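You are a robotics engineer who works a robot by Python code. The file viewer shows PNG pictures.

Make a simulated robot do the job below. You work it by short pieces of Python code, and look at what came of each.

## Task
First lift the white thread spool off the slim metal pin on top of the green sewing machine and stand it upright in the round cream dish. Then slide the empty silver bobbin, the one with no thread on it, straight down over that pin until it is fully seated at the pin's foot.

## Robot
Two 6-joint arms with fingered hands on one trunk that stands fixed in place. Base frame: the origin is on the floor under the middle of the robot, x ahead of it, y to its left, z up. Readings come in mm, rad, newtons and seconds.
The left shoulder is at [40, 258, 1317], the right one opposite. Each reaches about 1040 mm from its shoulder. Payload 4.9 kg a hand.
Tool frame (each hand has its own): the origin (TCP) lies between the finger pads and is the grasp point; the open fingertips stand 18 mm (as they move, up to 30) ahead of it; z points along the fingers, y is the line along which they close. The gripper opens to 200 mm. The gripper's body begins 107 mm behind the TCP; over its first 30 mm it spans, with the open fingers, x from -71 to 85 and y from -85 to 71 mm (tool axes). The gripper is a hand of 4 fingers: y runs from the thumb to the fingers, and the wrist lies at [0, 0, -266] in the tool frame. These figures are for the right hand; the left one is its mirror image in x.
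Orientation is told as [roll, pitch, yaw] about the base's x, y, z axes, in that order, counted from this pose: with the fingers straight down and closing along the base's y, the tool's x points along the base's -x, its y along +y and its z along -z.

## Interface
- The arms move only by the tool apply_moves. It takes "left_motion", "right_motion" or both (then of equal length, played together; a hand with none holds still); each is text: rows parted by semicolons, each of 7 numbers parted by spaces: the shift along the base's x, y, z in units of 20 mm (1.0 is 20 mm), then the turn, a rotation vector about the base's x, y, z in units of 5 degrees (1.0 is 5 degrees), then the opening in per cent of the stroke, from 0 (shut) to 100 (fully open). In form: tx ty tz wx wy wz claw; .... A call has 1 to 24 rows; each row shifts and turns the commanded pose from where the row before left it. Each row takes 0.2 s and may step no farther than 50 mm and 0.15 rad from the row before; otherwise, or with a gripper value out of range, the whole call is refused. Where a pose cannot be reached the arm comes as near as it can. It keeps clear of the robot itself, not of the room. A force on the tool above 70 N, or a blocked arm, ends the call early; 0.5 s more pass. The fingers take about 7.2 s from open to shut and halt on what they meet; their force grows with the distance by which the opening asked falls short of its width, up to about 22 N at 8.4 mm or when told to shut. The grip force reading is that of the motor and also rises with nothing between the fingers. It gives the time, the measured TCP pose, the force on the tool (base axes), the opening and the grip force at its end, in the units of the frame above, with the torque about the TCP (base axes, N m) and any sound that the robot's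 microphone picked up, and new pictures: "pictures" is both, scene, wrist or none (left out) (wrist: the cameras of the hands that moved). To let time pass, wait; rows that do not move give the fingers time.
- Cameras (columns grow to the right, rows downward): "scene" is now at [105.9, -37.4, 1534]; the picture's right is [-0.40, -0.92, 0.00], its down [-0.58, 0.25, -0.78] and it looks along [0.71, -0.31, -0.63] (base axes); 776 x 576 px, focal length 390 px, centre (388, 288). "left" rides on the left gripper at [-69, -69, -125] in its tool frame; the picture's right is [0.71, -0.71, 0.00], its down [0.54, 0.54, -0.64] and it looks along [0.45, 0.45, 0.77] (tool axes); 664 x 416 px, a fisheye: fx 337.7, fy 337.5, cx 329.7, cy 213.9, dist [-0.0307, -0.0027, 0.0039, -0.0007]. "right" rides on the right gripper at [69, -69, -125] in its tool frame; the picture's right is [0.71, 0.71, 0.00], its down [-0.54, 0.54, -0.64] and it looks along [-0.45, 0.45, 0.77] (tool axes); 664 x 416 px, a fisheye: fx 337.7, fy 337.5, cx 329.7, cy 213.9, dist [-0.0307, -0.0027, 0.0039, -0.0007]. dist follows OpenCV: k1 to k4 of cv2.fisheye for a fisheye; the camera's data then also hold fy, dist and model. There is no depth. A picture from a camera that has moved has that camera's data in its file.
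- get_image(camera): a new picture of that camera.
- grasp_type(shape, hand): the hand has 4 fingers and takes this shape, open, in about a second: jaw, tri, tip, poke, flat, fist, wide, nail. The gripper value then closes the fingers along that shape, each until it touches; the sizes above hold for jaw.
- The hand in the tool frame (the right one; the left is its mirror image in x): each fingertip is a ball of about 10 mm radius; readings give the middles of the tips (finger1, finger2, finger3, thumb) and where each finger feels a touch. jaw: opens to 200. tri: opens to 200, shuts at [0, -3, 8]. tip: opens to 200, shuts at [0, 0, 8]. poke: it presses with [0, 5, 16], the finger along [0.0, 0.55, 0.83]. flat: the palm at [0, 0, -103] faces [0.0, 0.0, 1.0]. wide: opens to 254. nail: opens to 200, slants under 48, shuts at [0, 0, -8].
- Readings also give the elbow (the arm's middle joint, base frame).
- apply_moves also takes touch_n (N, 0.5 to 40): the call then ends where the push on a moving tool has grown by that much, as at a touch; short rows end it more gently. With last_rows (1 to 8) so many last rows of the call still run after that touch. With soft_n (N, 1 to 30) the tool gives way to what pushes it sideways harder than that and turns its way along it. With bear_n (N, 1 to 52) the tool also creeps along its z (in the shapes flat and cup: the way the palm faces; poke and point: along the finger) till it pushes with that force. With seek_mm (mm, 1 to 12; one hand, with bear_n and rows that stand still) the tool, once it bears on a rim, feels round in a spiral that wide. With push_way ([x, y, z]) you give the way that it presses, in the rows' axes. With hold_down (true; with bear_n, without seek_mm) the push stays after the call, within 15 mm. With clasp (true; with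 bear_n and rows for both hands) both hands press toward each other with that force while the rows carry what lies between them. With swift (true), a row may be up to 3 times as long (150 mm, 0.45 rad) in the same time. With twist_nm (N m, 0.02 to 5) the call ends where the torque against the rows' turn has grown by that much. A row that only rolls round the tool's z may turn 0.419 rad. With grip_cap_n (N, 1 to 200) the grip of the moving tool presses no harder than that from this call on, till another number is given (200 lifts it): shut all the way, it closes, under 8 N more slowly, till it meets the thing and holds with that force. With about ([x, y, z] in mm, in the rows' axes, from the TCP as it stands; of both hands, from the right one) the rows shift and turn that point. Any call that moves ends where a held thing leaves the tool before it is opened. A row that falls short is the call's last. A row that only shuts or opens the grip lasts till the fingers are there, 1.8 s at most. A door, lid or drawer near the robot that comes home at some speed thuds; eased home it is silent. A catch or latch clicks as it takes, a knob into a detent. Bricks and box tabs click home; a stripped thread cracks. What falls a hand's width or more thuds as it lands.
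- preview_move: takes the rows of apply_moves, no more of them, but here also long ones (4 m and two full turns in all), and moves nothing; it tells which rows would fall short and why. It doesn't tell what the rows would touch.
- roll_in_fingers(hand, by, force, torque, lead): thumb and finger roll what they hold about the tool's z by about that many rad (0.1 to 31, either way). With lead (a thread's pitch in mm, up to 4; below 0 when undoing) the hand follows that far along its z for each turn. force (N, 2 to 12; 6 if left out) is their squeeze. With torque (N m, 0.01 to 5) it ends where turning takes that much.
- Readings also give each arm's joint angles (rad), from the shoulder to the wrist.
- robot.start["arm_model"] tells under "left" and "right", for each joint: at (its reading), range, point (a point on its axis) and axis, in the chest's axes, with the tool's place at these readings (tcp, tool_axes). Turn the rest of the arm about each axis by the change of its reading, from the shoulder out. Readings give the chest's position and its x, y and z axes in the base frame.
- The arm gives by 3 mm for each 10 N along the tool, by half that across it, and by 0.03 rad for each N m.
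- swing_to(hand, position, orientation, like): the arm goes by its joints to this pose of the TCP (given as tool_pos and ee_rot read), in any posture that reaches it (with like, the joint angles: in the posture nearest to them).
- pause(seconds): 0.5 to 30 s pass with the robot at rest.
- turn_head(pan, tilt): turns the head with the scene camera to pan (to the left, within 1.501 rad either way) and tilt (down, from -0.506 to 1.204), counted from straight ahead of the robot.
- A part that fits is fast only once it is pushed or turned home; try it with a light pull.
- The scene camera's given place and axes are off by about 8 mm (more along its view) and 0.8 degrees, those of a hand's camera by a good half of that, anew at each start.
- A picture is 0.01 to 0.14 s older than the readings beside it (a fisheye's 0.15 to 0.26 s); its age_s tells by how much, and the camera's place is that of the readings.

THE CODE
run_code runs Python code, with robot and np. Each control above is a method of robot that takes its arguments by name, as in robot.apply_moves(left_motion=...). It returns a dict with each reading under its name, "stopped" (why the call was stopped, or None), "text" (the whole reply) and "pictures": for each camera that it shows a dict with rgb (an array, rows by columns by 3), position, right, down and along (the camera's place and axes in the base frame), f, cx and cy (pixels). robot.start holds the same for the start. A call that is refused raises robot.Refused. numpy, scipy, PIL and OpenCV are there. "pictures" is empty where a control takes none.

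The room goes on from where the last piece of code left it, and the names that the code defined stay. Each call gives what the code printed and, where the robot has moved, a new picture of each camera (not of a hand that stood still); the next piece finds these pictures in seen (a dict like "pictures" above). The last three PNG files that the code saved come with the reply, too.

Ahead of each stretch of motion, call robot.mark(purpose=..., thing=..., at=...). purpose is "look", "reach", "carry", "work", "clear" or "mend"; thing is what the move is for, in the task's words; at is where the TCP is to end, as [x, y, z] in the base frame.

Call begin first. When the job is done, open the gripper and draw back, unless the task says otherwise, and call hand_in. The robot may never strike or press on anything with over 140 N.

Request:
begin()

```text
The code runs in /workdir/runs/start0.
clock: 0.0
left_tool_pos: [328.3, 363.9, 1283.1]
left_ee_rot: [0.0, 0.0, 0.001]
left_contact_force: [-0.4, -0.1, 0.7]
left_torque: [0.01, -0.02, 0.02]
left_width: 199.7
left_grasp_force: 0.1
left_shape: jaw
left_fingertips: [[-109.9, -0.2, 8.1], [1.1, 110.4, 7.6], [110.2, -0.1, 8.4], [0.2, -110.6, 7.9]]
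left_joint angles: [0.419, 2.299, 0.0, 2.274, -1.314, 1.796, -1.627]
left_elbow: [-31.9, 538.1, 1558.4]
right_tool_pos: [414.9, -474.0, 1281.3]
right_ee_rot: [0.0, 0.0, -0.486]
right_contact_force: [-0.3, 0.0, 0.9]
right_torque: [0.0, 0.01, 0.0]
right_width: 199.7
right_grasp_force: 0.0
right_shape: jaw
right_fingertips: [[108.6, -0.5, 8.0], [-0.2, 109.0, 7.7], [-108.4, 0.0, 8.6], [0.3, -109.6, 7.8]]
right_joint angles: [0.209, 2.171, 0.0, 1.936, -1.553, 1.908, 1.742]
right_elbow: [29.7, -562.1, 1526.9]
chest position: [1.8, 0.7, 1316.5]
chest axes: [[1.0, 0.0, 0.0], [0.0, 1.0, 0.0], [0.0, 0.0, 1.0]]
head pan, tilt: [-0.41, 0.684]
at 0 s; pictures: scene, right, left
```

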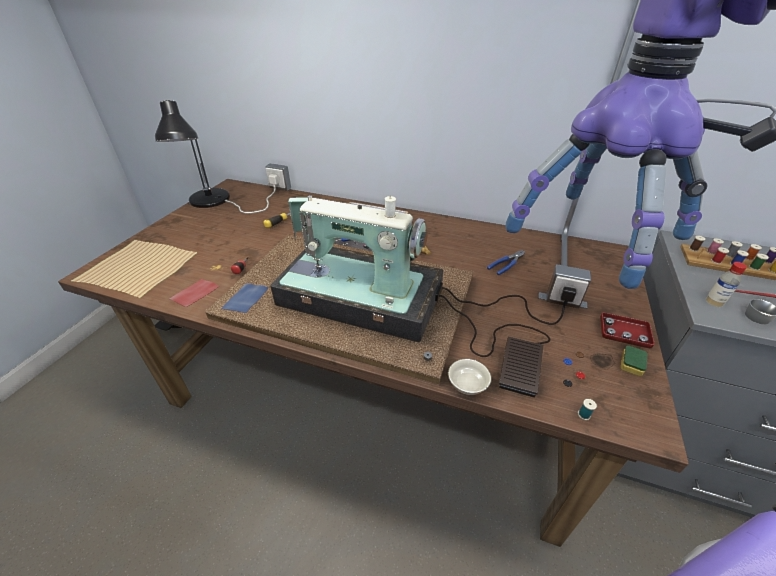

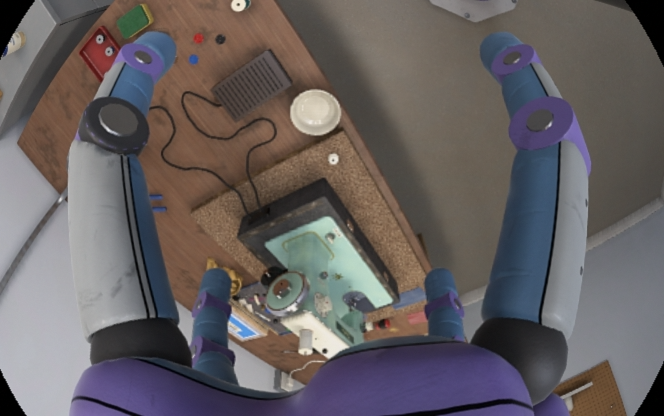

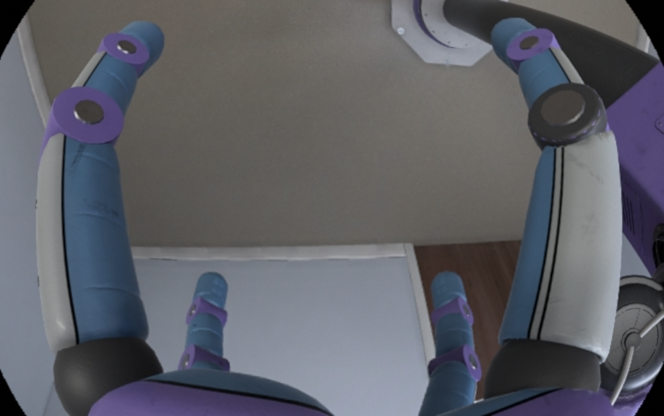

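```python
from PIL import Image
import cv2, os
S=robot.start
print(S.keys())
for k,p in S['pictures'].items():
    print(k,{a:b for a,b in p.items() if a!='rgb'})
print(S['arm_model'])
def crop(p,box,s,name):
    rgb=p['rgb'] if isinstance(p,dict) else p
    im=Image.fromarray(np.asarray(rgb).astype(np.uint8)).crop(box)
    im=im.resize((im.width*s,im.height*s),Image.BICUBIC); im.save(name)
crop(S['pictures']['scene'],(270,170,510,410),4,'a.png')
crop(S['pictures']['scene'],(480,240,776,440),4,'b.png')
crop(S['pictures']['right'],(180,70,440,400),3,'c.png')
```

```text
dict_keys(['stopped', 'text', 'clock', 'left_tool_pos', 'left_ee_rot', 'left_contact_force', 'left_torque', 'left_width', 'left_grasp_force', 'left_shape', 'left_fingertips', 'left_joint angles', 'left_elbow', 'right_tool_pos', 'right_ee_rot', 'right_contact_force', 'right_torque', 'right_width', 'right_grasp_force', 'right_shape', 'right_fingertips', 'right_joint angles', 'right_elbow', 'chest position', 'chest axes', 'head pan, tilt', 'pictures', 'arm_model'])
scene {'position': array([ 105.9,  -37.4, 1534. ]), 'right': array([-0.3994, -0.9168,  0.    ]), 'down': array([-0.5789,  0.2522, -0.7754]), 'along': array([ 0.7109, -0.3097, -0.6314]), 'f': 390.1, 'cx': 388.0, 'cy': 288.0, 'age_s': 0.067}
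right {'position': array([ 323.5, -503.4, 1407.2]), 'right': array([-2.966e-01,  9.550e-01, -3.000e-04]), 'down': array([0.7315, 0.2273, 0.6428]), 'along': array([ 0.614 ,  0.1905, -0.766 ]), 'f': 337.7, 'cx': 329.7, 'cy': 213.9, 'fy': 337.5, 'dist': array([-0.0307, -0.0027,  0.0039, -0.0007]), 'model': 'fisheye', 'age_s': 0.165}
left {'position': array([ 397.2,  293.8, 1407.4]), 'right': array([-0.7075, -0.7068,  0.0012]), 'down': array([-0.5409,  0.5426,  0.6426]), 'along': array([-0.4549,  0.454 , -0.7662]), 'f': 337.7, 'cx': 329.7, 'cy': 213.9, 'fy': 337.5, 'dist': array([-0.0307, -0.0027,  0.0039, -0.0007]), 'model': 'fisheye', 'age_s': 0.201}
{'left': {'at': [0.4187, 2.29773, 0.0, 2.27329, -1.31493, 1.79647, -1.62577], 'range': [[-1.15192, 2.96706], [-0.40143, 2.56563], [0.0, 0.0], [0.03491, 2.51327], [-2.86234, 2.86234], [-2.86234, 2.86234], [-3.00197, 3.00197]], 'point': [[40.0, 181.6, 0.0], [40.0, 258.1, 0.0], [9.8, 341.7, 68.0], [-30.9, 536.9, 239.9], [92.7, 494.1, 253.2], [328.5, 363.5, 231.1], [328.6, 363.5, 176.1]], 'axis': [[0.0, -1.0, 0.0], [0.9136, 0.0, 0.4066], [0.0, 0.0, 0.0], [0.3038, 0.6646, -0.6826], [-0.8719, 0.4828, 0.082], [-0.0478, 0.8649, 0.4997], [-0.0002, 0.0005, 1.0]], 'slides': [False, False, False, False, False, False, False], 'tcp': [328.6, 363.4, -34.6], 'tool_axes': [[-1.0, -0.0001, -0.0002], [-0.0001, 1.0, -0.0005], [0.0002, -0.0005, -1.0]]}, 'right': {'at': [0.20961, 2.17049, 0.0, 1.93592, -1.55369, 1.90712, 1.74131], 'range': [[-1.15192, 2.96706], [-0.40143, 2.56563], [0.0, 0.0], [0.03491, 2.51327], [-2.86234, 2.86234], [-2.86234, 2.86234], [-3.00197, 3.00197]], 'point': [[40.0, -181.7, 0.0], [40.0, -258.1, 0.0], [26.9, -350.5, 61.8], [28.2, -566.2, 212.8], [157.7, -553.9, 231.8], [416.2, -474.2, 231.0], [416.2, -474.1, 176.0]], 'axis':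 [[0.0, -1.0, 0.0], [-0.9781, 0.0, -0.2081], [0.0, 0.0, 0.0], [-0.1718, 0.5643, 0.8075], [0.9555, 0.2948, -0.0027], [0.268, 0.8234, -0.5001], [0.0, 0.0, -1.0]], 'slides': [False, False, False, False, False, False, False], 'tcp': [416.2, -474.1, -34.7], 'tool_axes': [[-0.8846, 0.4664, 0.0], [0.4664, 0.8846, 0.0], [0.0, 0.0, -1.0]]}}
at 0 s; pictures: a.png, b.png, c.png
```

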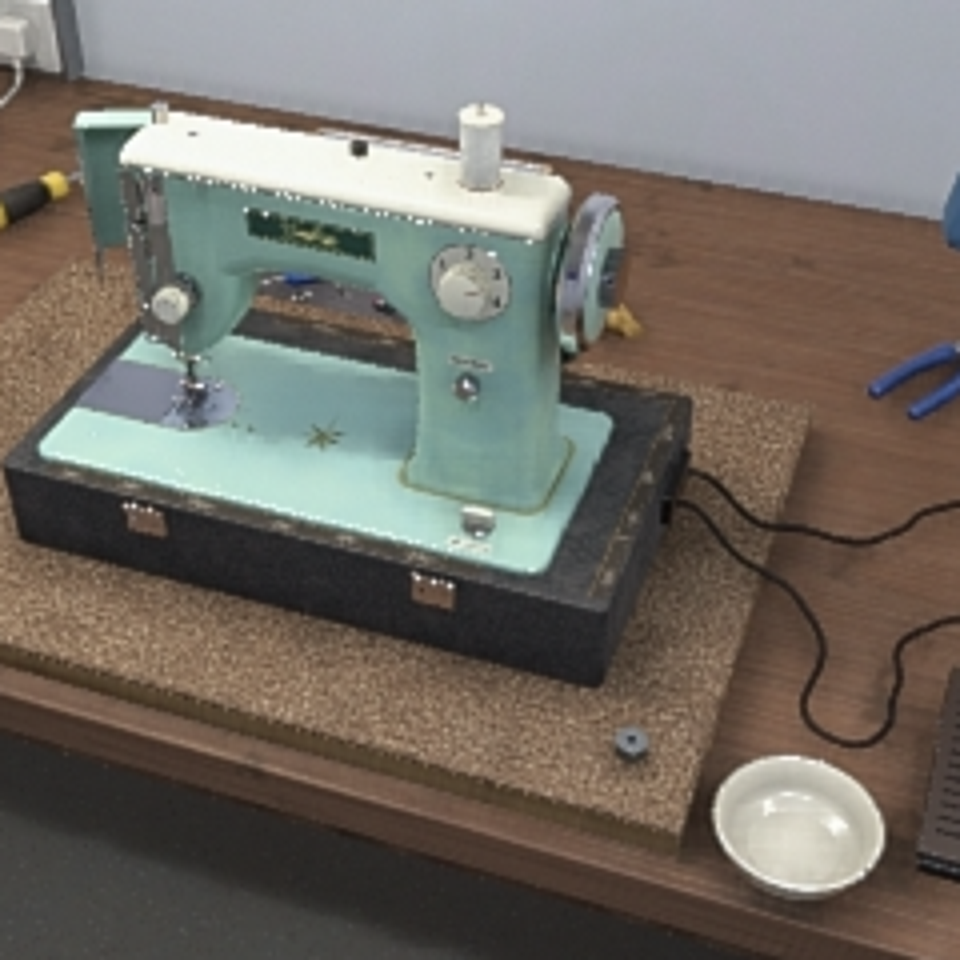

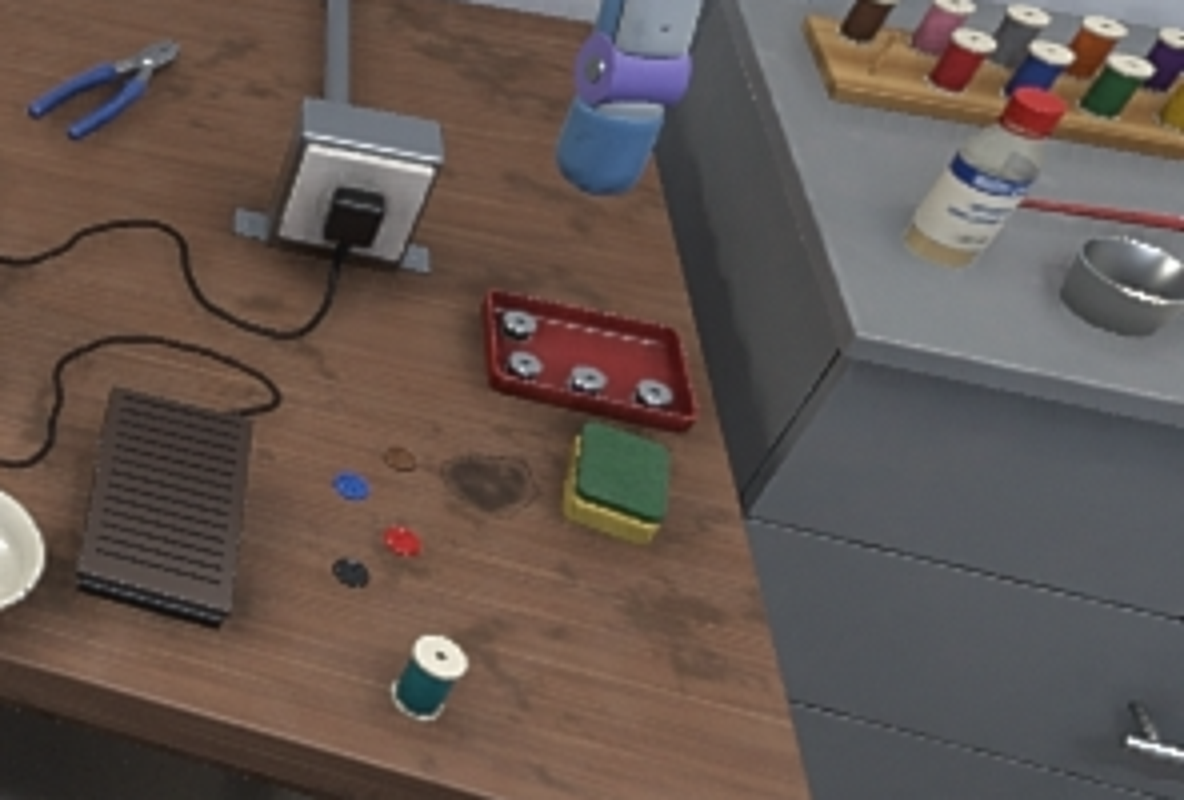

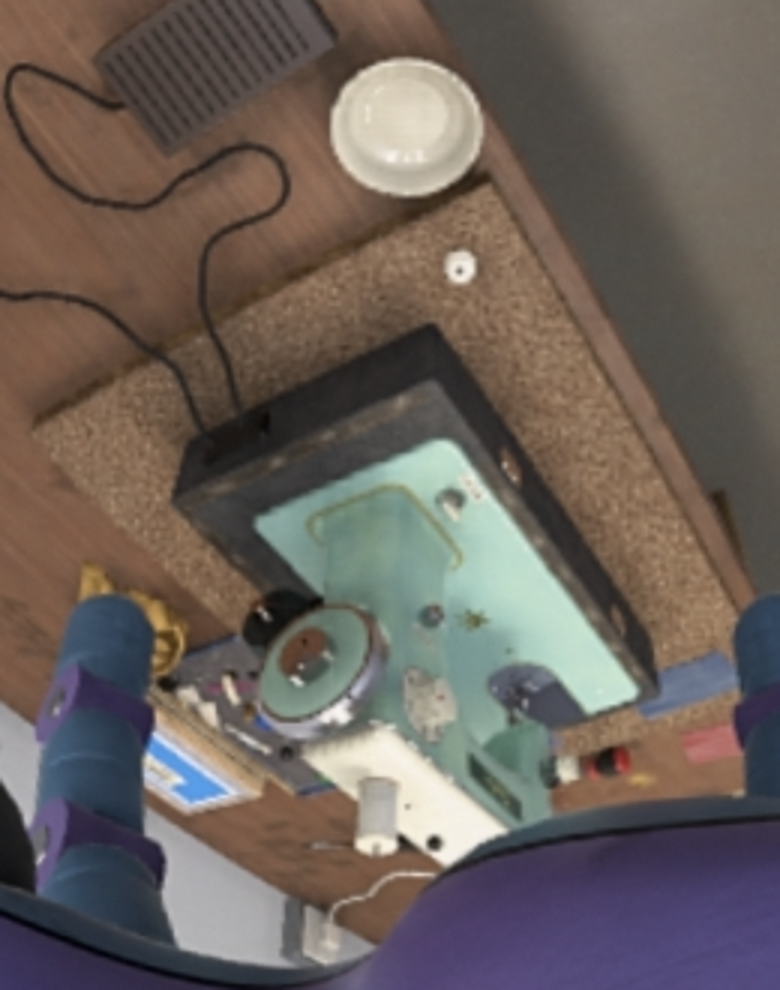

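```python
from scipy.spatial.transform import Rotation as Rot
from scipy.optimize import least_squares
def ray(p,u,v):
    if p.get('model')=='fisheye':
        K=np.array([[p['f'],0,p['cx']],[0,p['fy'],p['cy']],[0,0,1.]])
        x,y=cv2.fisheye.undistortPoints(np.array([[[u,v]]],float),K,np.array(p['dist'],float))[0,0]
    else:
        x,y=(u-p['cx'])/p['f'],(v-p['cy'])/p['f']
    d=x*np.array(p['right'])+y*np.array(p['down'])+np.array(p['along'])
    return np.array(p['position'],float),d/np.linalg.norm(d)
def proj(p,X):
    d=np.array(X,float)-p['position']
    x,y,z=d@p['right'],d@p['down'],d@p['along']
    if p.get('model')=='fisheye':
        r=np.hypot(x,y); th=np.arctan2(r,z); k=p['dist']
        td=th*(1+k[0]*th**2+k[1]*th**4+k[2]*th**6+k[3]*th**8)
        return np.array([p['cx']+p['f']*td*x/r,p['cy']+p['fy']*td*y/r])
    return np.array([p['cx']+p['f']*x/z,p['cy']+p['f']*y/z])
def tri(*rs):
    A=np.zeros((3,3));b=np.zeros(3)
    for o,d in rs:
        M=np.eye(3)-np.outer(d,d);A+=M;b+=M@o
    X=np.linalg.solve(A,b)
    return X.round(1),[round(float(np.linalg.norm(np.cross(X-o,d))),1) for o,d in rs]
def onz(r,z):
    o,d=r; return (o+d*(z-o[2])/d[2]).round(1)
def avg(cam,n=8):
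    ps=[robot.get_image(camera=cam) for _ in range(n)]
    ps=[q['pictures'][cam] if 'pictures' in q else q for q in ps]
    p=dict(ps[-1]); p['rgb']=np.mean([q['rgb'] for q in ps],0); return p
sc0=avg('scene'); r0=avg('right')
crop(sc0,(370,185,420,235),16,'a.png')
crop(sc0,(410,340,500,400),12,'b.png')
crop(r0,(280,315,330,365),16,'c.png')
print(robot.get_image(camera='scene').keys())
```

```text
dict_keys(['stopped', 'text', 'taken', 'pictures'])
at 0 s; pictures: a.png, b.png, c.png
```

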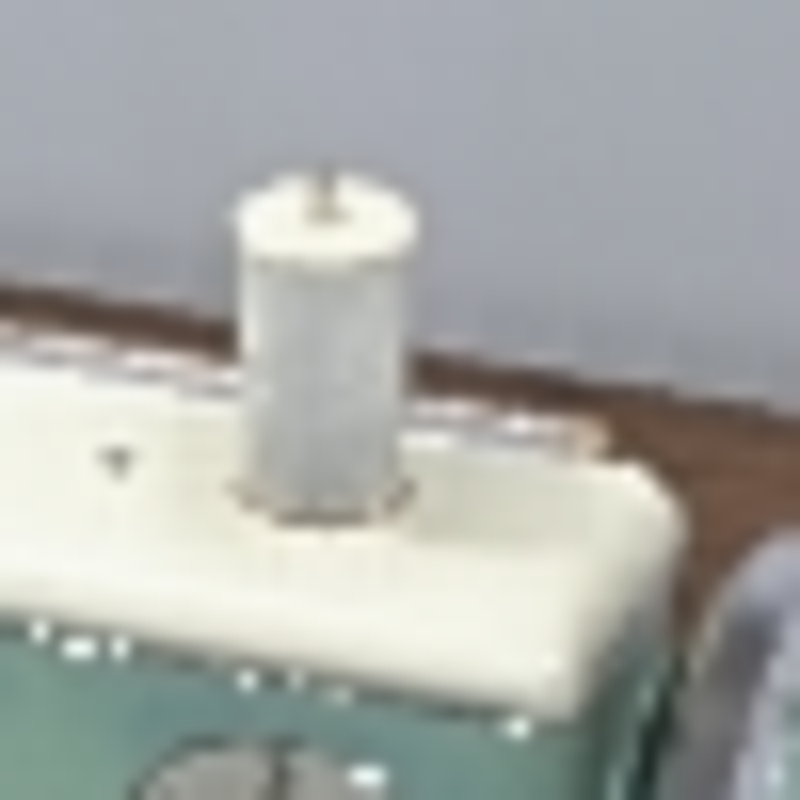

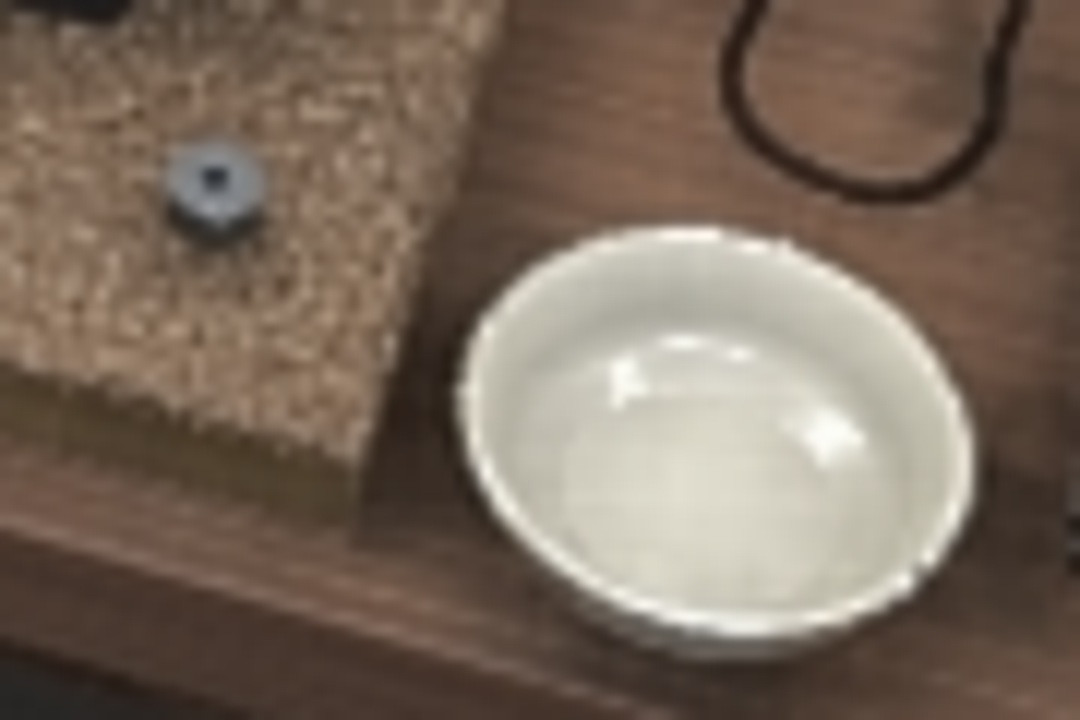

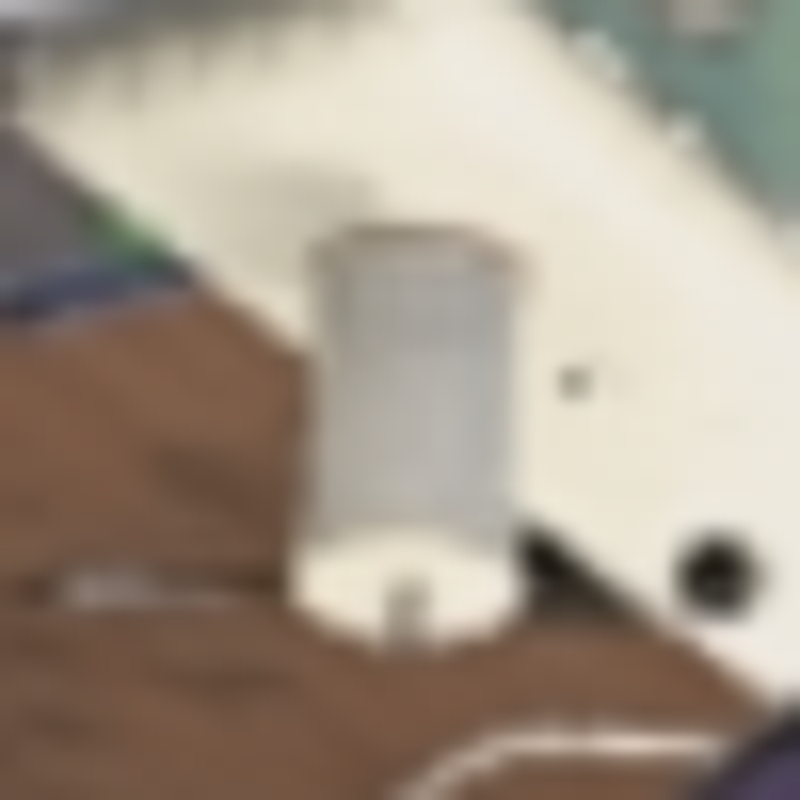

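```python
pairs={
'spooltop':((370+326/16,185+215/16),(280+408/16,315+588/16)),
'pintip':((370+327/16,185+168/16),(280+407/16,315+640/16)),
'spoolbot':((370+323/16,185+480/16),(280+417/16,315+280/16)),
'dot':((370+116/16,185+460/16),(280+574/16,315+381/16)),
'blackknob':((270+360/4,170+147/4),(280+717/16,315+577/16)),
'bobbin':((410+215/12,340+178/12),(180+460/3,70+268/3)),
'dishrim':((410+716/12,340+432/12),(180+407/3,70+127/3)),
'matcorner':((410+358/12,340+465/12),(180+491/3,70+183/3)),
'matcorner2':((270+812/4,170+408/4),(180+35/3,70+432/3)),
'basecorner':((270+608/4,170+612/4),(180+438/3,70+380/3)),
'basecornerlow':((270+600/4,170+686/4),(180+432/3,70+323/3)),
'red':((480+402/4,240+541/4),(198.5,38.5)),
'blue':((480+351/4,240+486/4),(193.5,59.5)),
'black':((480+351/4,240+572/4),(220,39.5)),
}
for k,(a,b) in pairs.items(): print(k,tri(ray(sc0,*a),ray(r0,*b)))
crop(r0,(280,80,360,180),10,'a.png')
crop(r0,(70,0,260,90),6,'b.png')
crop(sc0,(595,305,665,355),14,'c.png')
```

```text
spooltop (array([ 875. , -378. , 1123.3]), [3.3, 3.3])
pintip (array([ 874.5, -378. , 1130.7]), [3.1, 3.1])
spoolbot (array([ 876.7, -378.2, 1079.7]), [3.9, 3.9])
dot (array([ 897.6, -353. , 1078.3]), [4.0, 4.0])
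blackknob (array([ 936.4, -323.2, 1084. ]), [3.2, 3.2])
bobbin (array([ 667.4, -388.6,  789.2]), [4.3, 4.3])
dishrim (array([ 577.6, -453.9,  778.2]), [5.4, 5.4])
matcorner (array([ 602.9, -386.6,  773.1]), [5.8, 5.8])
matcorner2 (array([ 917.2, -685.2,  789.2]), [4.7, 4.7])
basecorner (array([ 712.3, -390.2,  861.7]), [5.9, 5.9])
basecornerlow (array([ 720. , -393.3,  785.1]), [5.0, 5.0])
red (array([ 488.5, -728.6,  743.9]), [5.5, 5.5])
blue (array([ 535.7, -731.5,  744.5]), [5.5, 5.5])
black (array([ 483. , -682.1,  743.8]), [5.5, 5.5])
at 0 s; pictures: a.png, b.png, c.png
```

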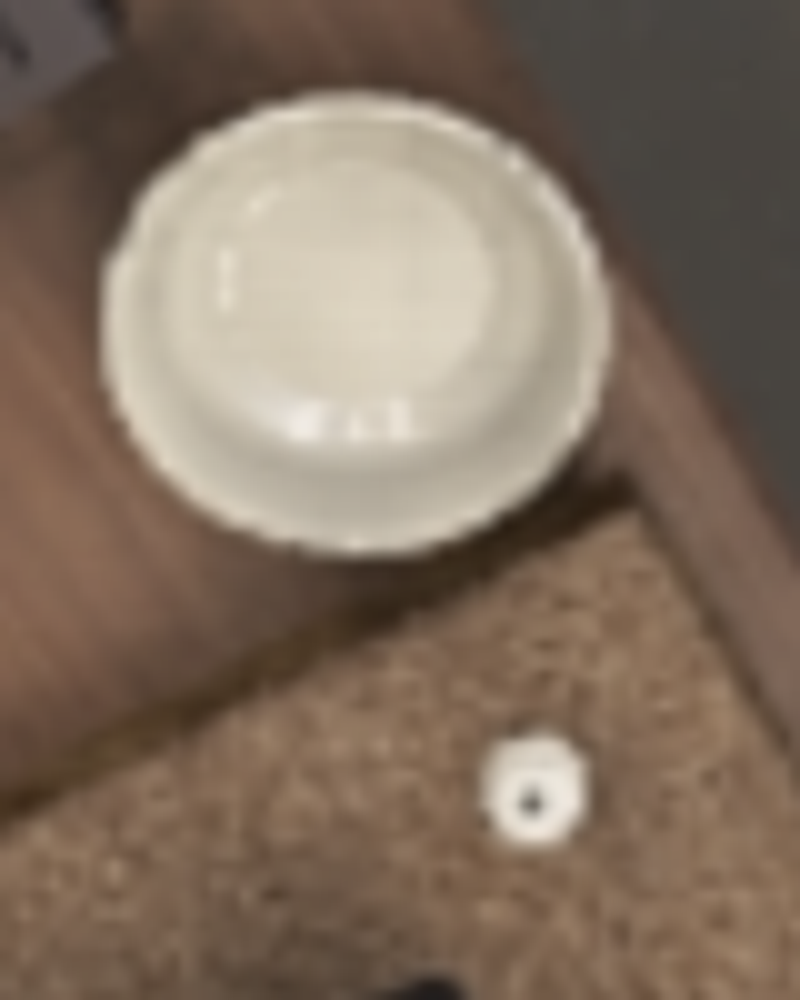

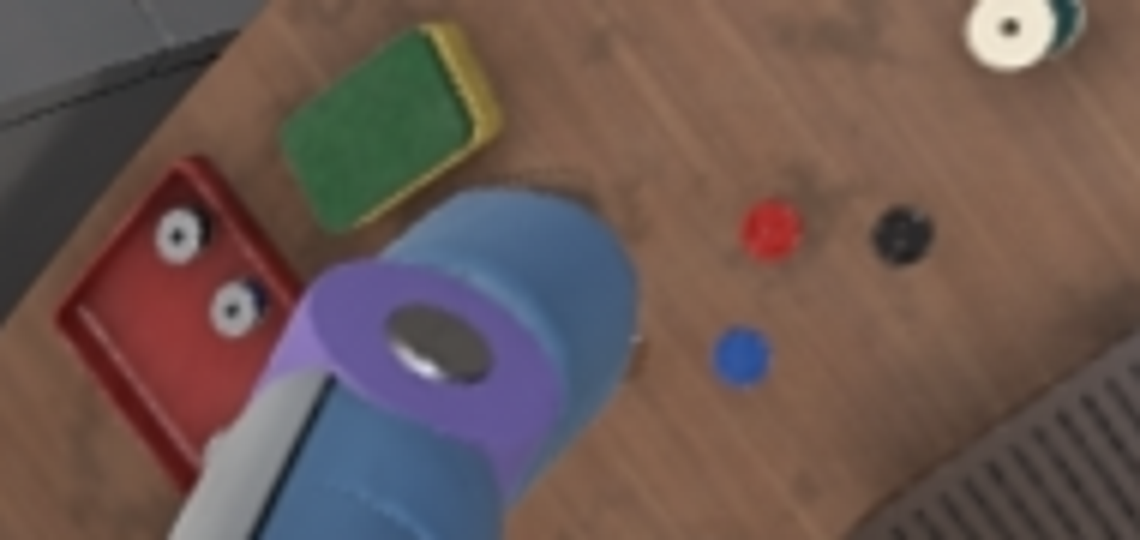

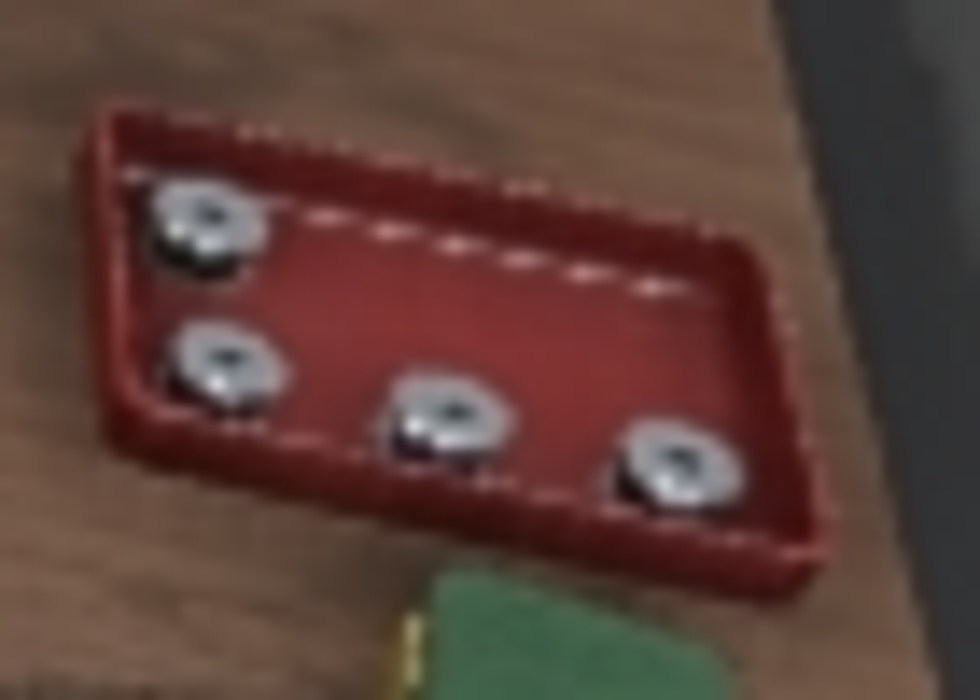

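```python
R0=np.diag([-1.,1,-1])
def Rm(rpy): return Rot.from_euler('xyz',rpy)
def Rt(rpy): return Rm(rpy).as_matrix()@R0
def longrows(p0,o0,wps,claw=50):
    rows=[];p=np.array(p0,float);o=Rm(o0)
    for q,oo in wps:
        q=np.array(q,float);oo=Rm(oo)
        rv=np.degrees((oo*o.inv()).as_rotvec())/5
        rows.append(' '.join('%.4f'%x for x in list((q-p)/20)+list(rv)+[claw]));p,o=q,oo
    return '; '.join(rows)
for tilt in (0,20,25,30,35):
  for yaw in (-28,-40):
    o=[0,-np.radians(tilt),np.radians(yaw)]
    w=[([830,-350,1200],o),([878,-378,1105],o),([878,-378,1195],o),([578,-454,1100],o),([578,-454,785],o),([667,-389,785],o)]
    r=robot.preview_move(right_motion=longrows(S['right_tool_pos'],S['right_ee_rot'],w))
    print(tilt,yaw,r['text'][:500])
```

```text
0 -28 right hand would fall short: row 1, 2, 3, 4, 5, 6 (row 1: joint 2 at its end (1 is at the shoulder); short by 338.0 mm and 0.0 rad; another posture of the arm reaches the last pose)
right fingertips at the last pose, as now bent (base frame): [[572.0, -338.0, 778.0], [719.0, -293.0, 778.0], [765.0, -440.0, 778.0], [617.0, -486.0, 778.0]]
0 -40 right hand would fall short: row 1, 2, 3, 4, 5, 6 (row 1: joint 2 at its end (1 is at the shoulder); short by 338.0 mm and 0.157 rad; another posture of the arm reaches the last pose)
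right fingertips at the last pose, as now bent (base frame): [[585.0, -319.0, 778.0], [738.0, -306.0, 778.0], [752.0, -459.0, 778.0], [598.0, -473.0, 778.0]]
20 -28 right hand would fall short: row 1, 2, 3, 4, 5, 6 (row 1: joint 2 at its end (1 is at the shoulder); short by 330.0 mm and 0.262 rad; another posture of the arm reaches the last pose)
right fingertips at the last pose, as now bent (base frame): [[580.0, -342.0, 741.0], [722.0, -294.0, 778.0], [761.0, -438.0, 816.0], [619.0, -488.0, 778.0]]
20 -40 right hand would fall short: row 1, 2, 3, 4, 5, 6 (row 1: joint 2 at its end (1 is at the shoulder); short by 332.0 mm and 0.314 rad; another posture of the arm reaches the last pose)
right fingertips at the last pose, as now bent (base frame): [[592.0, -325.0, 741.0], [740.0, -307.0, 778.0], [749.0, -457.0, 816.0], [600.0, -475.0, 778.0]]
25 -28 right hand would fall short: row 1, 2, 3, 4, 5, 6 (row 1: joint 2 at its end (1 is at the shoulder); short by 327.0 mm and 0.332 rad; another posture of the arm reaches the last pose)
right fingertips at the last pose, as now bent (base frame): [[584.0, -344.0, 733.0], [722.0, -294.0, 779.0], [759.0, -437.0, 825.0], [620.0, -488.0, 779.0]]
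25 -40 right hand would fall short: row 1, 2, 3, 4, 5, 6 (row 1: joint 2 at its end (1 is at the shoulder); short by 332.0 mm and 0.367 rad; another posture of the arm reaches the last pose)
right fingertips at the last pose, as now bent (base frame): [[595.0, -328.0, 733.0], [741.0, -308.0, 779.0], [747.0, -455.0, 825.0], [600.0, -476.0, 779.0]]
30 -28 right hand would fall short: row 1, 2, 3, 4, 5, 6 (row 1: joint 2 at its end (1 is at the shoulder); short by 325.0 mm and 0.384 rad; another posture of the arm reaches the last pose)
right fingertips at the last pose, as now bent (base frame): [[588.0, -347.0, 724.0], [723.0, -295.0, 779.0], [755.0, -435.0, 833.0], [620.0, -488.0, 779.0]]
30 -40 right hand would fall short: row 1, 2, 3, 4, 5, 6 (row 1: joint 2 at its end (1 is at the shoulder); short by 331.0 mm and 0.436 rad; another posture of the arm reaches the last pose)
right fingertips at the last pose, as now bent (base frame): [[599.0, -331.0, 724.0], [741.0, -308.0, 779.0], [744.0, -452.0, 833.0], [601.0, -476.0, 779.0]]
35 -28 right hand would fall short: row 1, 2, 3, 4, 5, 6 (row 1: joint 2 at its end (1 is at the shoulder); short by 320.0 mm and 0.436 rad; another posture of the arm reaches the last pose)
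right fingertips at the last pose, as now bent (base frame): [[593.0, -349.0, 717.0], [723.0, -295.0, 779.0], [751.0, -433.0, 842.0], [621.0, -488.0, 779.0]]
35 -40 right hand would fall short: row 1, 2, 3, 4, 5, 6 (row 1: joint 2 at its end (1 is at the shoulder); short by 331.0 mm and 0.489 rad; another posture of the arm reaches the last pose)
right fingertips at the last pose, as now bent (base frame): [[603.0, -335.0, 717.0], [742.0, -309.0, 779.0], [740.0, -449.0, 842.0], [601.0, -476.0, 779.0]]
at 0 s; pictures: scene
```

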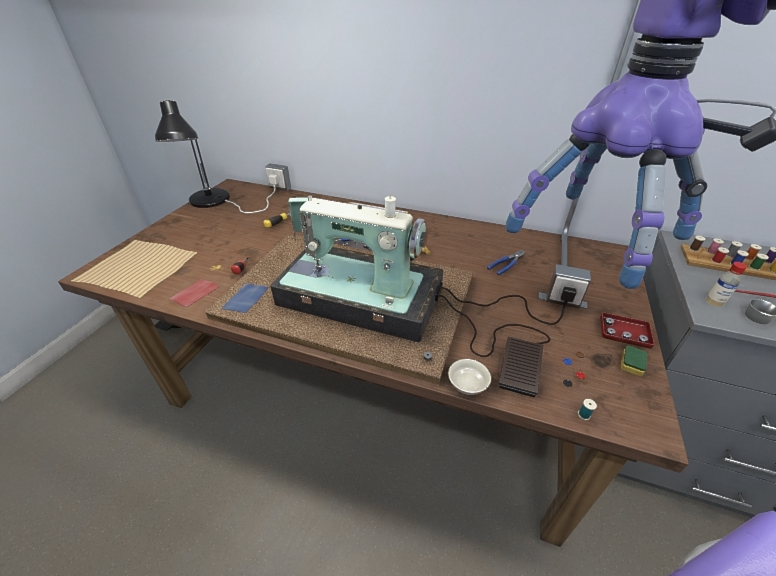

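```python
AM=S['arm_model']['right']; CH=np.array(S['chest position'])
def fk(q,AM=AM,pts=False):
    R=np.eye(3);t=np.zeros(3);P=[]
    for i in range(7):
        a=np.array(AM['axis'][i]);p=np.array(AM['point'][i])
        P.append(R@p+t+CH)
        if np.linalg.norm(a)<.5: continue
        Ri=Rot.from_rotvec(a/np.linalg.norm(a)*(q[i]-AM['at'][i])).as_matrix()
        t=t+R@(p-Ri@p);R=R@Ri
    X=R@np.array(AM['tcp'])+t+CH; T=R@np.array(AM['tool_axes']).T
    return (X,T,P) if pts else (X,T)
idx=[0,1,3,4,5,6]
lo=np.array([AM['range'][i][0] for i in idx]);hi=np.array([AM['range'][i][1] for i in idx])
def full(x): q=np.zeros(7);q[idx]=x;return q
def ik(p,o,q0):
    T=Rt(o)
    def f(x):
        X,R=fk(full(x));return np.r_[X-p,300*Rot.from_matrix(R@T.T).as_rotvec()]
    s=least_squares(f,np.clip(np.array(q0)[idx],lo+1e-4,hi-1e-4),bounds=(lo,hi),max_nfev=60)
    return full(s.x),np.linalg.norm(s.fun)
rng=np.random.default_rng(0)
def allik(p,o,n=25):
    out=[]
    for _ in range(n):
        q,e=ik(np.array(p,float),o,full(rng.uniform(lo,hi)))
        if e<.5 and not any(np.abs(q-k).max()<.05 for k in out): out.append(q)
    return out
o=[0,-np.radians(30),np.radians(-35)]
for p,oo in [(S['right_tool_pos'],S['right_ee_rot']),([878,-378,1105],o),([878,-378,1195],o),([578,-454,785],o),([667,-389,785],o)]:
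    print(p)
    for q in allik(p,oo): print('   ',q.round(2),fk(q,pts=True)[2][3].round())
```

```text
[414.9, -474.0, 1281.3]
    [ 0.23  2.15  0.    1.94 -1.58  1.93  1.74] [  28. -570. 1523.]
    [ 0.23  2.15  0.    1.94  2.81 -1.93 -0.15] [  28. -570. 1522.]
[878, -378, 1105]
    [ 1.15  0.07  0.    0.85  0.37 -1.89 -0.46] [ 396. -282. 1196.]
    [1.15 0.07 0.   0.85 2.3  1.89 1.47] [ 396. -283. 1196.]
[878, -378, 1195]
    [1.31 0.07 0.   0.79 2.22 2.02 1.38] [ 410. -282. 1252.]
    [ 1.31  0.07  0.    0.79  0.42 -2.02 -0.43] [ 410. -282. 1252.]
[578, -454, 785]
    [-0.    0.38  0.    1.78  2.72  1.62  1.78] [  73. -397.  970.]
    [-0.    0.38  0.    1.78  0.54 -1.62 -0.39] [  73. -396.  970.]
[667, -389, 785]
    [ 0.24  0.13  0.    1.54  0.31 -1.6  -0.48] [ 162. -307.  965.]
    [0.24 0.13 0.   1.54 2.5  1.61 1.7 ] [ 162. -307.  965.]
at 0 s; pictures: none, as the robot has not moved
```

```python
q0=np.array(S['right_joint angles'])
for tilt,yaw in ((30,-35),):
  o=[0,-np.radians(tilt),np.radians(yaw)]
  for p in ([810,-332,1230],[740,-330,1250]):
    for q1 in allik(p,o):
        print(p,q1.round(2))
        for s in np.linspace(0,1,11):
            X,T,P=fk(q0+(q1-q0)*s,pts=True)
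            print('   ',X.round(),T[:,2].round(2),P[3].round())
```

```text
[810, -332, 1230] [ 1.17 -0.    0.    1.19  0.64 -2.45 -0.18]
    [ 418. -473. 1282.] [-0.  0. -1.] [  30. -565. 1529.]
    [ 524. -441. 1321.] [ 0.42  0.32 -0.85] [  31. -604. 1459.]
    [ 609. -429. 1420.] [ 0.73  0.54 -0.42] [  48. -626. 1386.]
    [ 657. -473. 1536.] [0.86 0.5  0.11] [  80. -630. 1315.]
    [ 677. -570. 1612.] [0.83 0.2  0.52] [ 124. -617. 1252.]
    [ 694. -681. 1608.] [ 0.75 -0.24  0.62] [ 178. -587. 1202.]
    [ 728. -750. 1525.] [ 0.69 -0.6   0.41] [ 236. -542. 1169.]
    [ 777. -735. 1405.] [ 0.68 -0.73  0.  ] [ 292. -483. 1152.]
    [ 819. -634. 1298.] [ 0.65 -0.64 -0.41] [ 341. -414. 1154.]
    [ 831. -484. 1237.] [ 0.56 -0.43 -0.71] [ 378. -337. 1171.]
    [ 810. -332. 1230.] [ 0.41 -0.29 -0.87] [ 398. -256. 1200.]
[810, -332, 1230] [ 1.17 -0.    0.    1.19  1.88  2.45  1.07]
    [ 418. -473. 1282.] [-0.  0. -1.] [  30. -565. 1529.]
    [ 406. -384. 1323.] [-0.02  0.54 -0.84] [  31. -604. 1459.]
    [ 383. -335. 1418.] [-0.12  0.9  -0.43] [  48. -626. 1386.]
    [ 343. -356. 1528.] [-0.32  0.94  0.08] [  80. -630. 1315.]
    [ 305. -447. 1603.] [-0.57  0.66  0.49] [ 124. -617. 1252.]
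    [ 295. -578. 1613.] [-0.75  0.15  0.64] [ 178. -587. 1202.]
    [ 340. -699. 1550.] [-0.77 -0.4   0.5 ] [ 236. -542. 1169.]
    [ 445. -755. 1440.] [-0.57 -0.81  0.14] [ 292. -483. 1152.]
    [ 589. -712. 1326.] [-0.21 -0.93 -0.3 ] [ 341. -414. 1154.]
    [ 728. -562. 1248.] [ 0.17 -0.73 -0.67] [ 378. -337. 1171.]
    [ 810. -332. 1230.] [ 0.41 -0.29 -0.87] [ 398. -256. 1200.]
at 0 s; pictures: none, as the robot has not moved
```

```python
crop(sc0,(370,195,450,275),12,'a.png')
crop(r0,(250,255,340,365),10,'b.png')
```

```text
at 0 s; pictures: a.png, b.png
```

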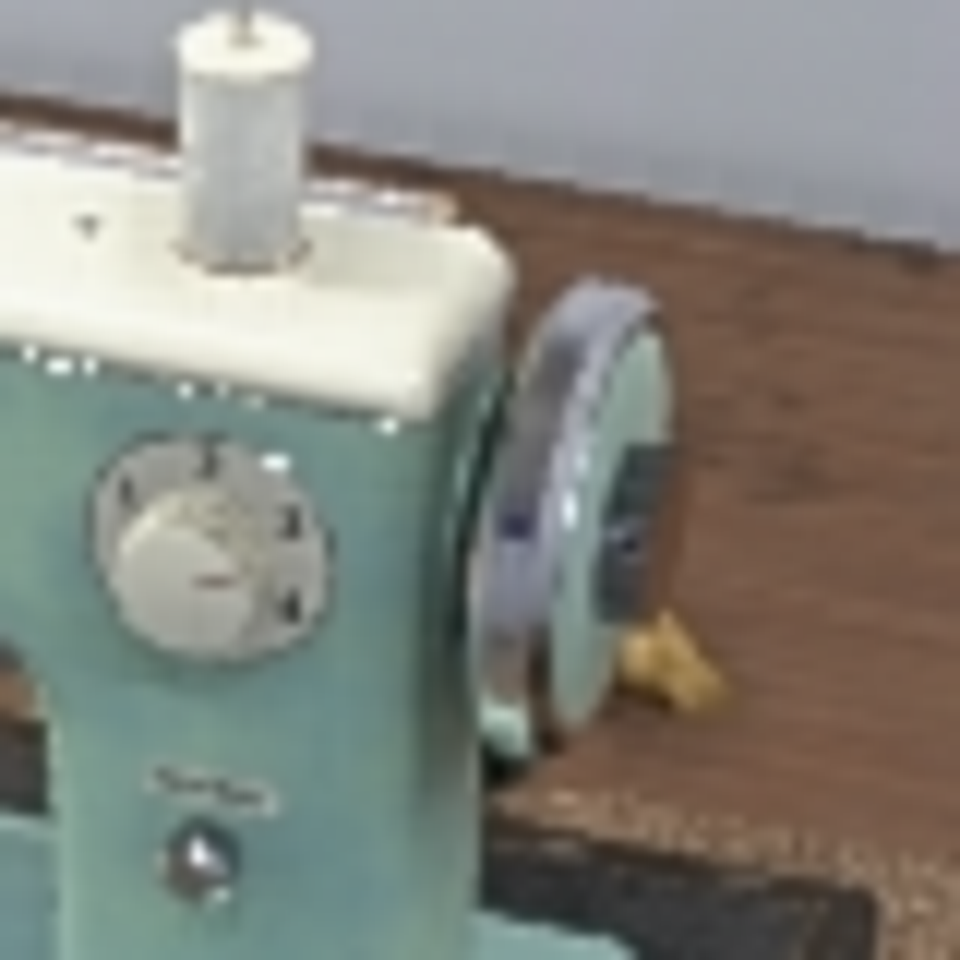

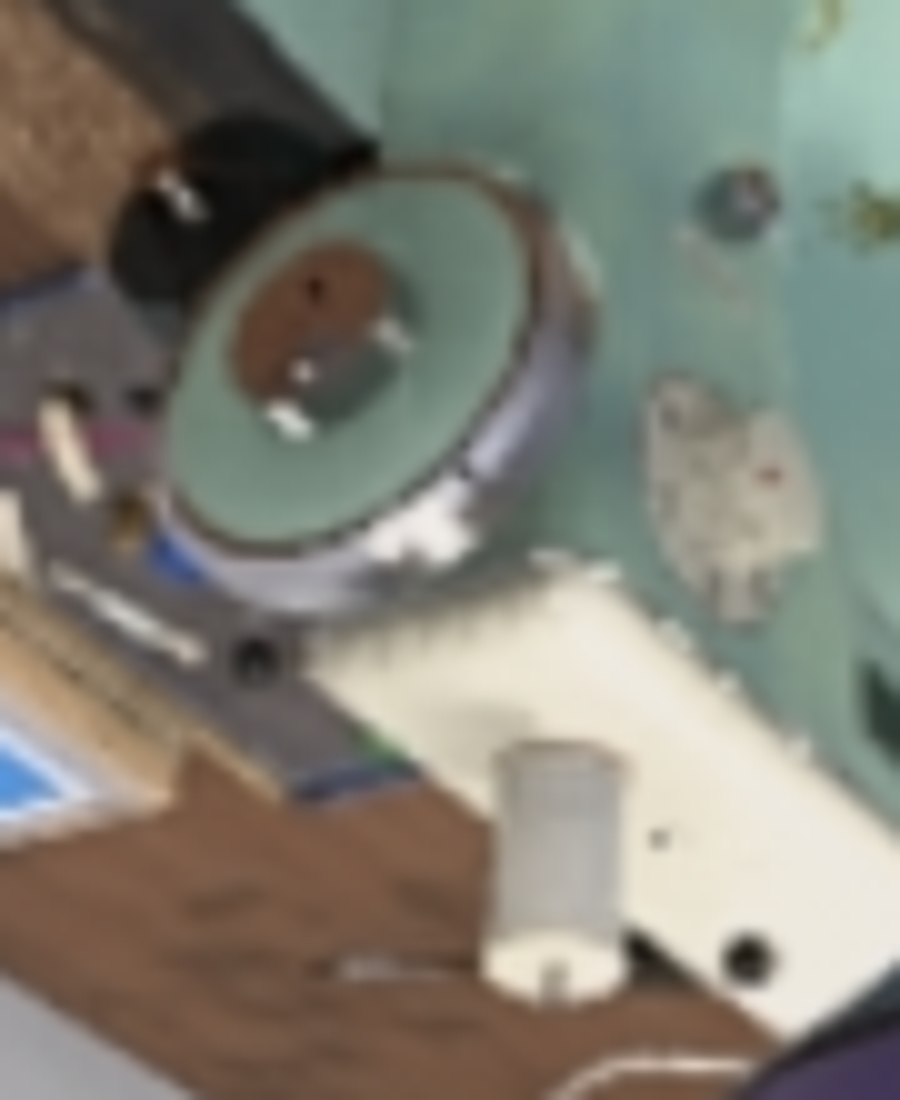

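```python
for k,(a,b) in {'topcorner':((425,420),(580,560)),'wheelface':((612,528),(345,360)),'hub':((662,538),(308,320)),'dialknob':((182,582),(778,478)),'button':((198,865),(755,205))}.items():
    print(k,tri(ray(sc0,370+a[0]/12,195+a[1]/12),ray(r0,250+b[0]/10,255+b[1]/10)))
for tilt in (22,25,30):
  o=[0,-np.radians(tilt),np.radians(-5)];o2=[0,-np.radians(tilt),np.radians(-47)]
  print('tilt',tilt)
  for p,oo in [([820,-375,1220],o),([878,-378,1090],o),([878,-378,1195],o),([578,-454,1000],o2),([578,-454,785],o2),([667,-389,785],o2)]:
    print(p,[q.round(2).tolist() for q in allik(p,oo,12)])
```

```text
topcorner (array([ 816.6, -390.1, 1068.6]), [4.5, 4.5])
wheelface (array([ 821.4, -435.3, 1030.4]), [4.9, 4.9])
hub (array([ 815.2, -443.9, 1028.6]), [4.1, 4.1])
dialknob (array([ 836.8, -347.4, 1029.3]), [3.4, 3.4])
button (array([ 840.1, -351.6,  957.2]), [4.5, 4.5])
tilt 22
[820, -375, 1220] [[1.25, 0.18, 0.0, 1.03, 2.29, 2.44, 0.61], [1.25, 0.18, 0.0, 1.03, 1.02, -2.44, -0.66]]
[878, -378, 1090] [[1.23, 0.16, 0.0, 0.71, 2.61, 1.89, 0.92], [1.23, 0.16, 0.0, 0.71, 0.68, -1.89, -1.01]]
[878, -378, 1195] [[1.42, 0.16, 0.0, 0.6, 0.72, -2.02, -0.95], [1.42, 0.16, 0.0, 0.6, 2.52, 2.02, 0.85]]
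[578, -454, 1000] [[0.35, 0.5, 0.0, 1.94, 1.39, -2.7, 0.43], [0.35, 0.5, 0.0, 1.94, 2.23, 2.7, 1.27]]
[578, -454, 785] [[0.12, 0.35, 0.0, 1.69, 0.66, -1.87, -0.14], [0.12, 0.35, 0.0, 1.69, 2.62, 1.87, 1.81]]
[667, -389, 785] [[0.36, 0.13, 0.0, 1.41, 0.42, -1.82, -0.22], [0.36, 0.13, 0.0, 1.42, 2.42, 1.82, 1.78]]
tilt 25
[820, -375, 1220] [[1.2, 0.19, 0.0, 1.11, 2.33, 2.4, 0.64], [1.2, 0.19, 0.0, 1.11, 1.01, -2.4, -0.68]]
[878, -378, 1090] [[1.16, 0.17, 0.0, 0.82, 2.63, 1.88, 0.93], [1.16, 0.17, 0.0, 0.82, 0.69, -1.88, -1.0]]
[878, -378, 1195] [[1.35, 0.16, 0.0, 0.74, 0.74, -2.03, -0.93], [1.35, 0.16, 0.0, 0.74, 2.52, 2.03, 0.85]]
[578, -454, 1000] [[0.32, 0.48, 0.0, 1.98, 2.24, 2.63, 1.32], [0.32, 0.48, 0.0, 1.98, 1.27, -2.63, 0.35]]
[578, -454, 785] [[0.09, 0.33, 0.0, 1.71, 0.58, -1.82, -0.16], [0.09, 0.33, 0.0, 1.71, 2.58, 1.82, 1.84]]
[667, -389, 785] [[0.33, 0.11, 0.0, 1.44, 0.34, -1.77, -0.23], [0.33, 0.11, 0.0, 1.44, 2.39, 1.77, 1.81]]
tilt 30
[820, -375, 1220] [[1.13, 0.2, 0.0, 1.23, 2.41, 2.33, 0.71], [1.13, 0.2, 0.0, 1.23, 0.98, -2.33, -0.72]]
[878, -378, 1090] [[1.07, 0.18, 0.0, 0.97, 2.67, 1.84, 0.97], [1.07, 0.18, 0.0, 0.97, 0.69, -1.84, -1.01]]
[878, -378, 1195] [[1.24, 0.17, 0.0, 0.92, 0.75, -2.01, -0.93], [1.24, 0.17, 0.0, 0.92, 2.56, 2.01, 0.87]]
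[578, -454, 1000] [[0.28, 0.45, 0.0, 2.02, 2.23, 2.51, 1.4], [0.28, 0.45, 0.0, 2.02, 1.07, -2.51, 0.24]]
[578, -454, 785] [[0.05, 0.3, 0.0, 1.74, 0.44, -1.73, -0.19]]
[667, -389, 785] [[0.29, 0.08, 0.0, 1.48, 2.33, 1.68, 1.87], [0.29, 0.08, 0.0, 1.48, 0.21, -1.68, -0.25]]
at 0 s; pictures: none, as the robot has not moved
```

```python
TILT=np.radians(25)
O1=[0,-TILT,np.radians(-5)]; O2=[0,-TILT,np.radians(-47)]
def show(r):
    print({k.replace('right_',''):v for k,v in r.items() if (k.startswith('right') or k in('stopped','clock') or 'sound' in k)})
robot.mark(purpose='reach',thing='white thread spool',at=[875,-378,1112])
r=robot.grasp_type(shape='tip',hand='right'); show(r)
try:
    r=robot.swing_to(hand='right',position=[790,-371,1260],orientation=O1); print(r['text'])
except robot.Refused as e: print('refused',e)
```

```text
{'stopped': None, 'clock': 0.9, 'tool_pos': [414.9, -474.0, 1281.3], 'ee_rot': [0.0, 0.0, -0.486], 'contact_force': [1.0, 0.5, 0.5], 'torque': [-0.01, -0.02, -0.01], 'width': 199.7, 'grasp_force': 0.0, 'shape': 'tip', 'fingertips': [[143.0, 0.6, -11.2], [-0.2, 109.0, 7.7], [-142.9, 0.1, -10.8], [0.3, -109.6, 7.8]], 'joint angles': [0.209, 2.171, 0.0, 1.936, -1.553, 1.908, 1.742], 'elbow': [29.7, -562.1, 1526.9]}
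refused it found no way there; nothing moved
at 1 s; pictures: scene
```

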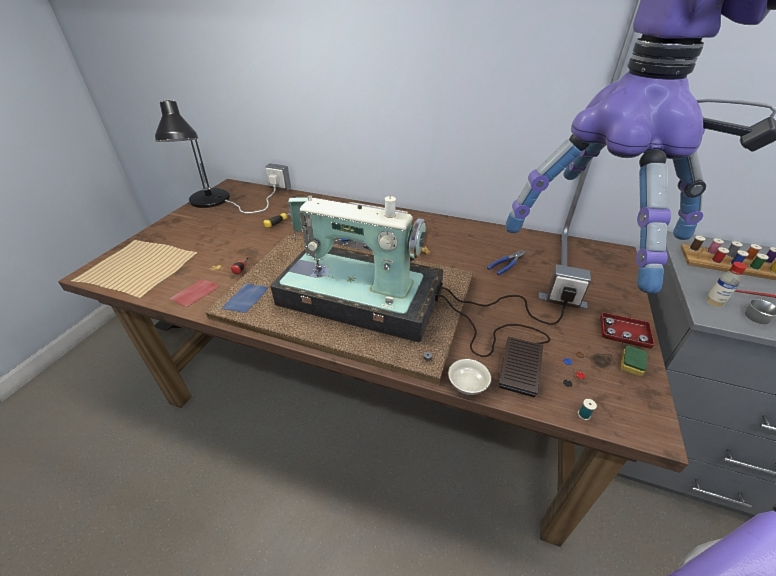

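```python
def dev(qa,qb,n=15):
    Xs=np.array([fk(qa+(qb-qa)*s)[0] for s in np.linspace(0,1,n)])
    a,b=Xs[0],Xs[-1];t=np.clip((Xs-a)@(b-a)/((b-a)@(b-a)),0,1)
    return np.linalg.norm(Xs-(a+t[:,None]*(b-a)),axis=1).max(), min(a[2],b[2])-Xs[:,2].min(), np.linalg.norm(np.diff(Xs,axis=0),axis=1).sum()
from scipy.optimize import minimize
PG=np.array([820,-373,1228.]);TG=Rt(O1)
qB=allik(PG,O1); print([q.round(2) for q in qB])
qB=[q for q in qB if q[5]<0][0]
res=[]
for k in range(6):
    x0=(q0+(qB-q0)*rng.uniform(.5,1))[idx]+rng.normal(0,.2,6)
    def cost(x):
        X,T=fk(full(x));return (np.linalg.norm(X-PG)+200*np.linalg.norm(Rot.from_matrix(T@TG.T).as_rotvec()))/100
    b=[(lo[i]+.1,hi[i]-.1) for i in range(6)];b[1]=(-.2,1.1);b[4]=(-2.7,-.5)
    s=minimize(cost,x0,bounds=b,constraints=[{'type':'ineq','fun':lambda x:(np.array([185,40])-np.array(dev(q0,full(x),11)[:2]))/100}],method='SLSQP',options={'maxiter':40})
    X,T=fk(full(s.x));print(round(s.fun,2),full(s.x).round(2),X.round(),Rot.from_matrix(T@R0).as_euler('xyz').round(2),np.round(dev(q0,full(s.x))))
```

```text
[array([ 1.22,  0.18,  0.  ,  1.1 ,  1.02, -2.42, -0.67]), array([1.22, 0.18, 0.  , 1.1 , 2.32, 2.42, 0.63])]
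2.26 [ 0.52 -0.    0.    1.75 -0.37 -0.98 -1.08] [ 820. -373. 1228.] [-1.42 -1.33  0.97] [186.   0. 687.]
2.26 [ 0.52 -0.01  0.    1.74 -0.39 -0.99 -1.08] [ 820. -373. 1228.] [-1.42 -1.32  0.96] [186.   0. 687.]
2.26 [ 0.52 -0.01  0.    1.75 -0.38 -0.98 -1.08] [ 820. -373. 1228.] [-1.42 -1.33  0.97] [186.   0. 687.]
2.26 [ 0.52 -0.    0.    1.75 -0.37 -0.98 -1.08] [ 820. -373. 1228.] [-1.42 -1.33  0.97] [186.   0. 687.]
2.26 [ 0.52 -0.    0.    1.75 -0.38 -0.98 -1.08] [ 820. -373. 1228.] [-1.42 -1.33  0.97] [186.   0. 687.]
2.26 [ 0.52 -0.01  0.    1.75 -0.38 -0.98 -1.08] [ 820. -373. 1228.] [-1.42 -1.33  0.97] [186.   0. 687.]
at 1 s; pictures: none, as the robot has not moved
```

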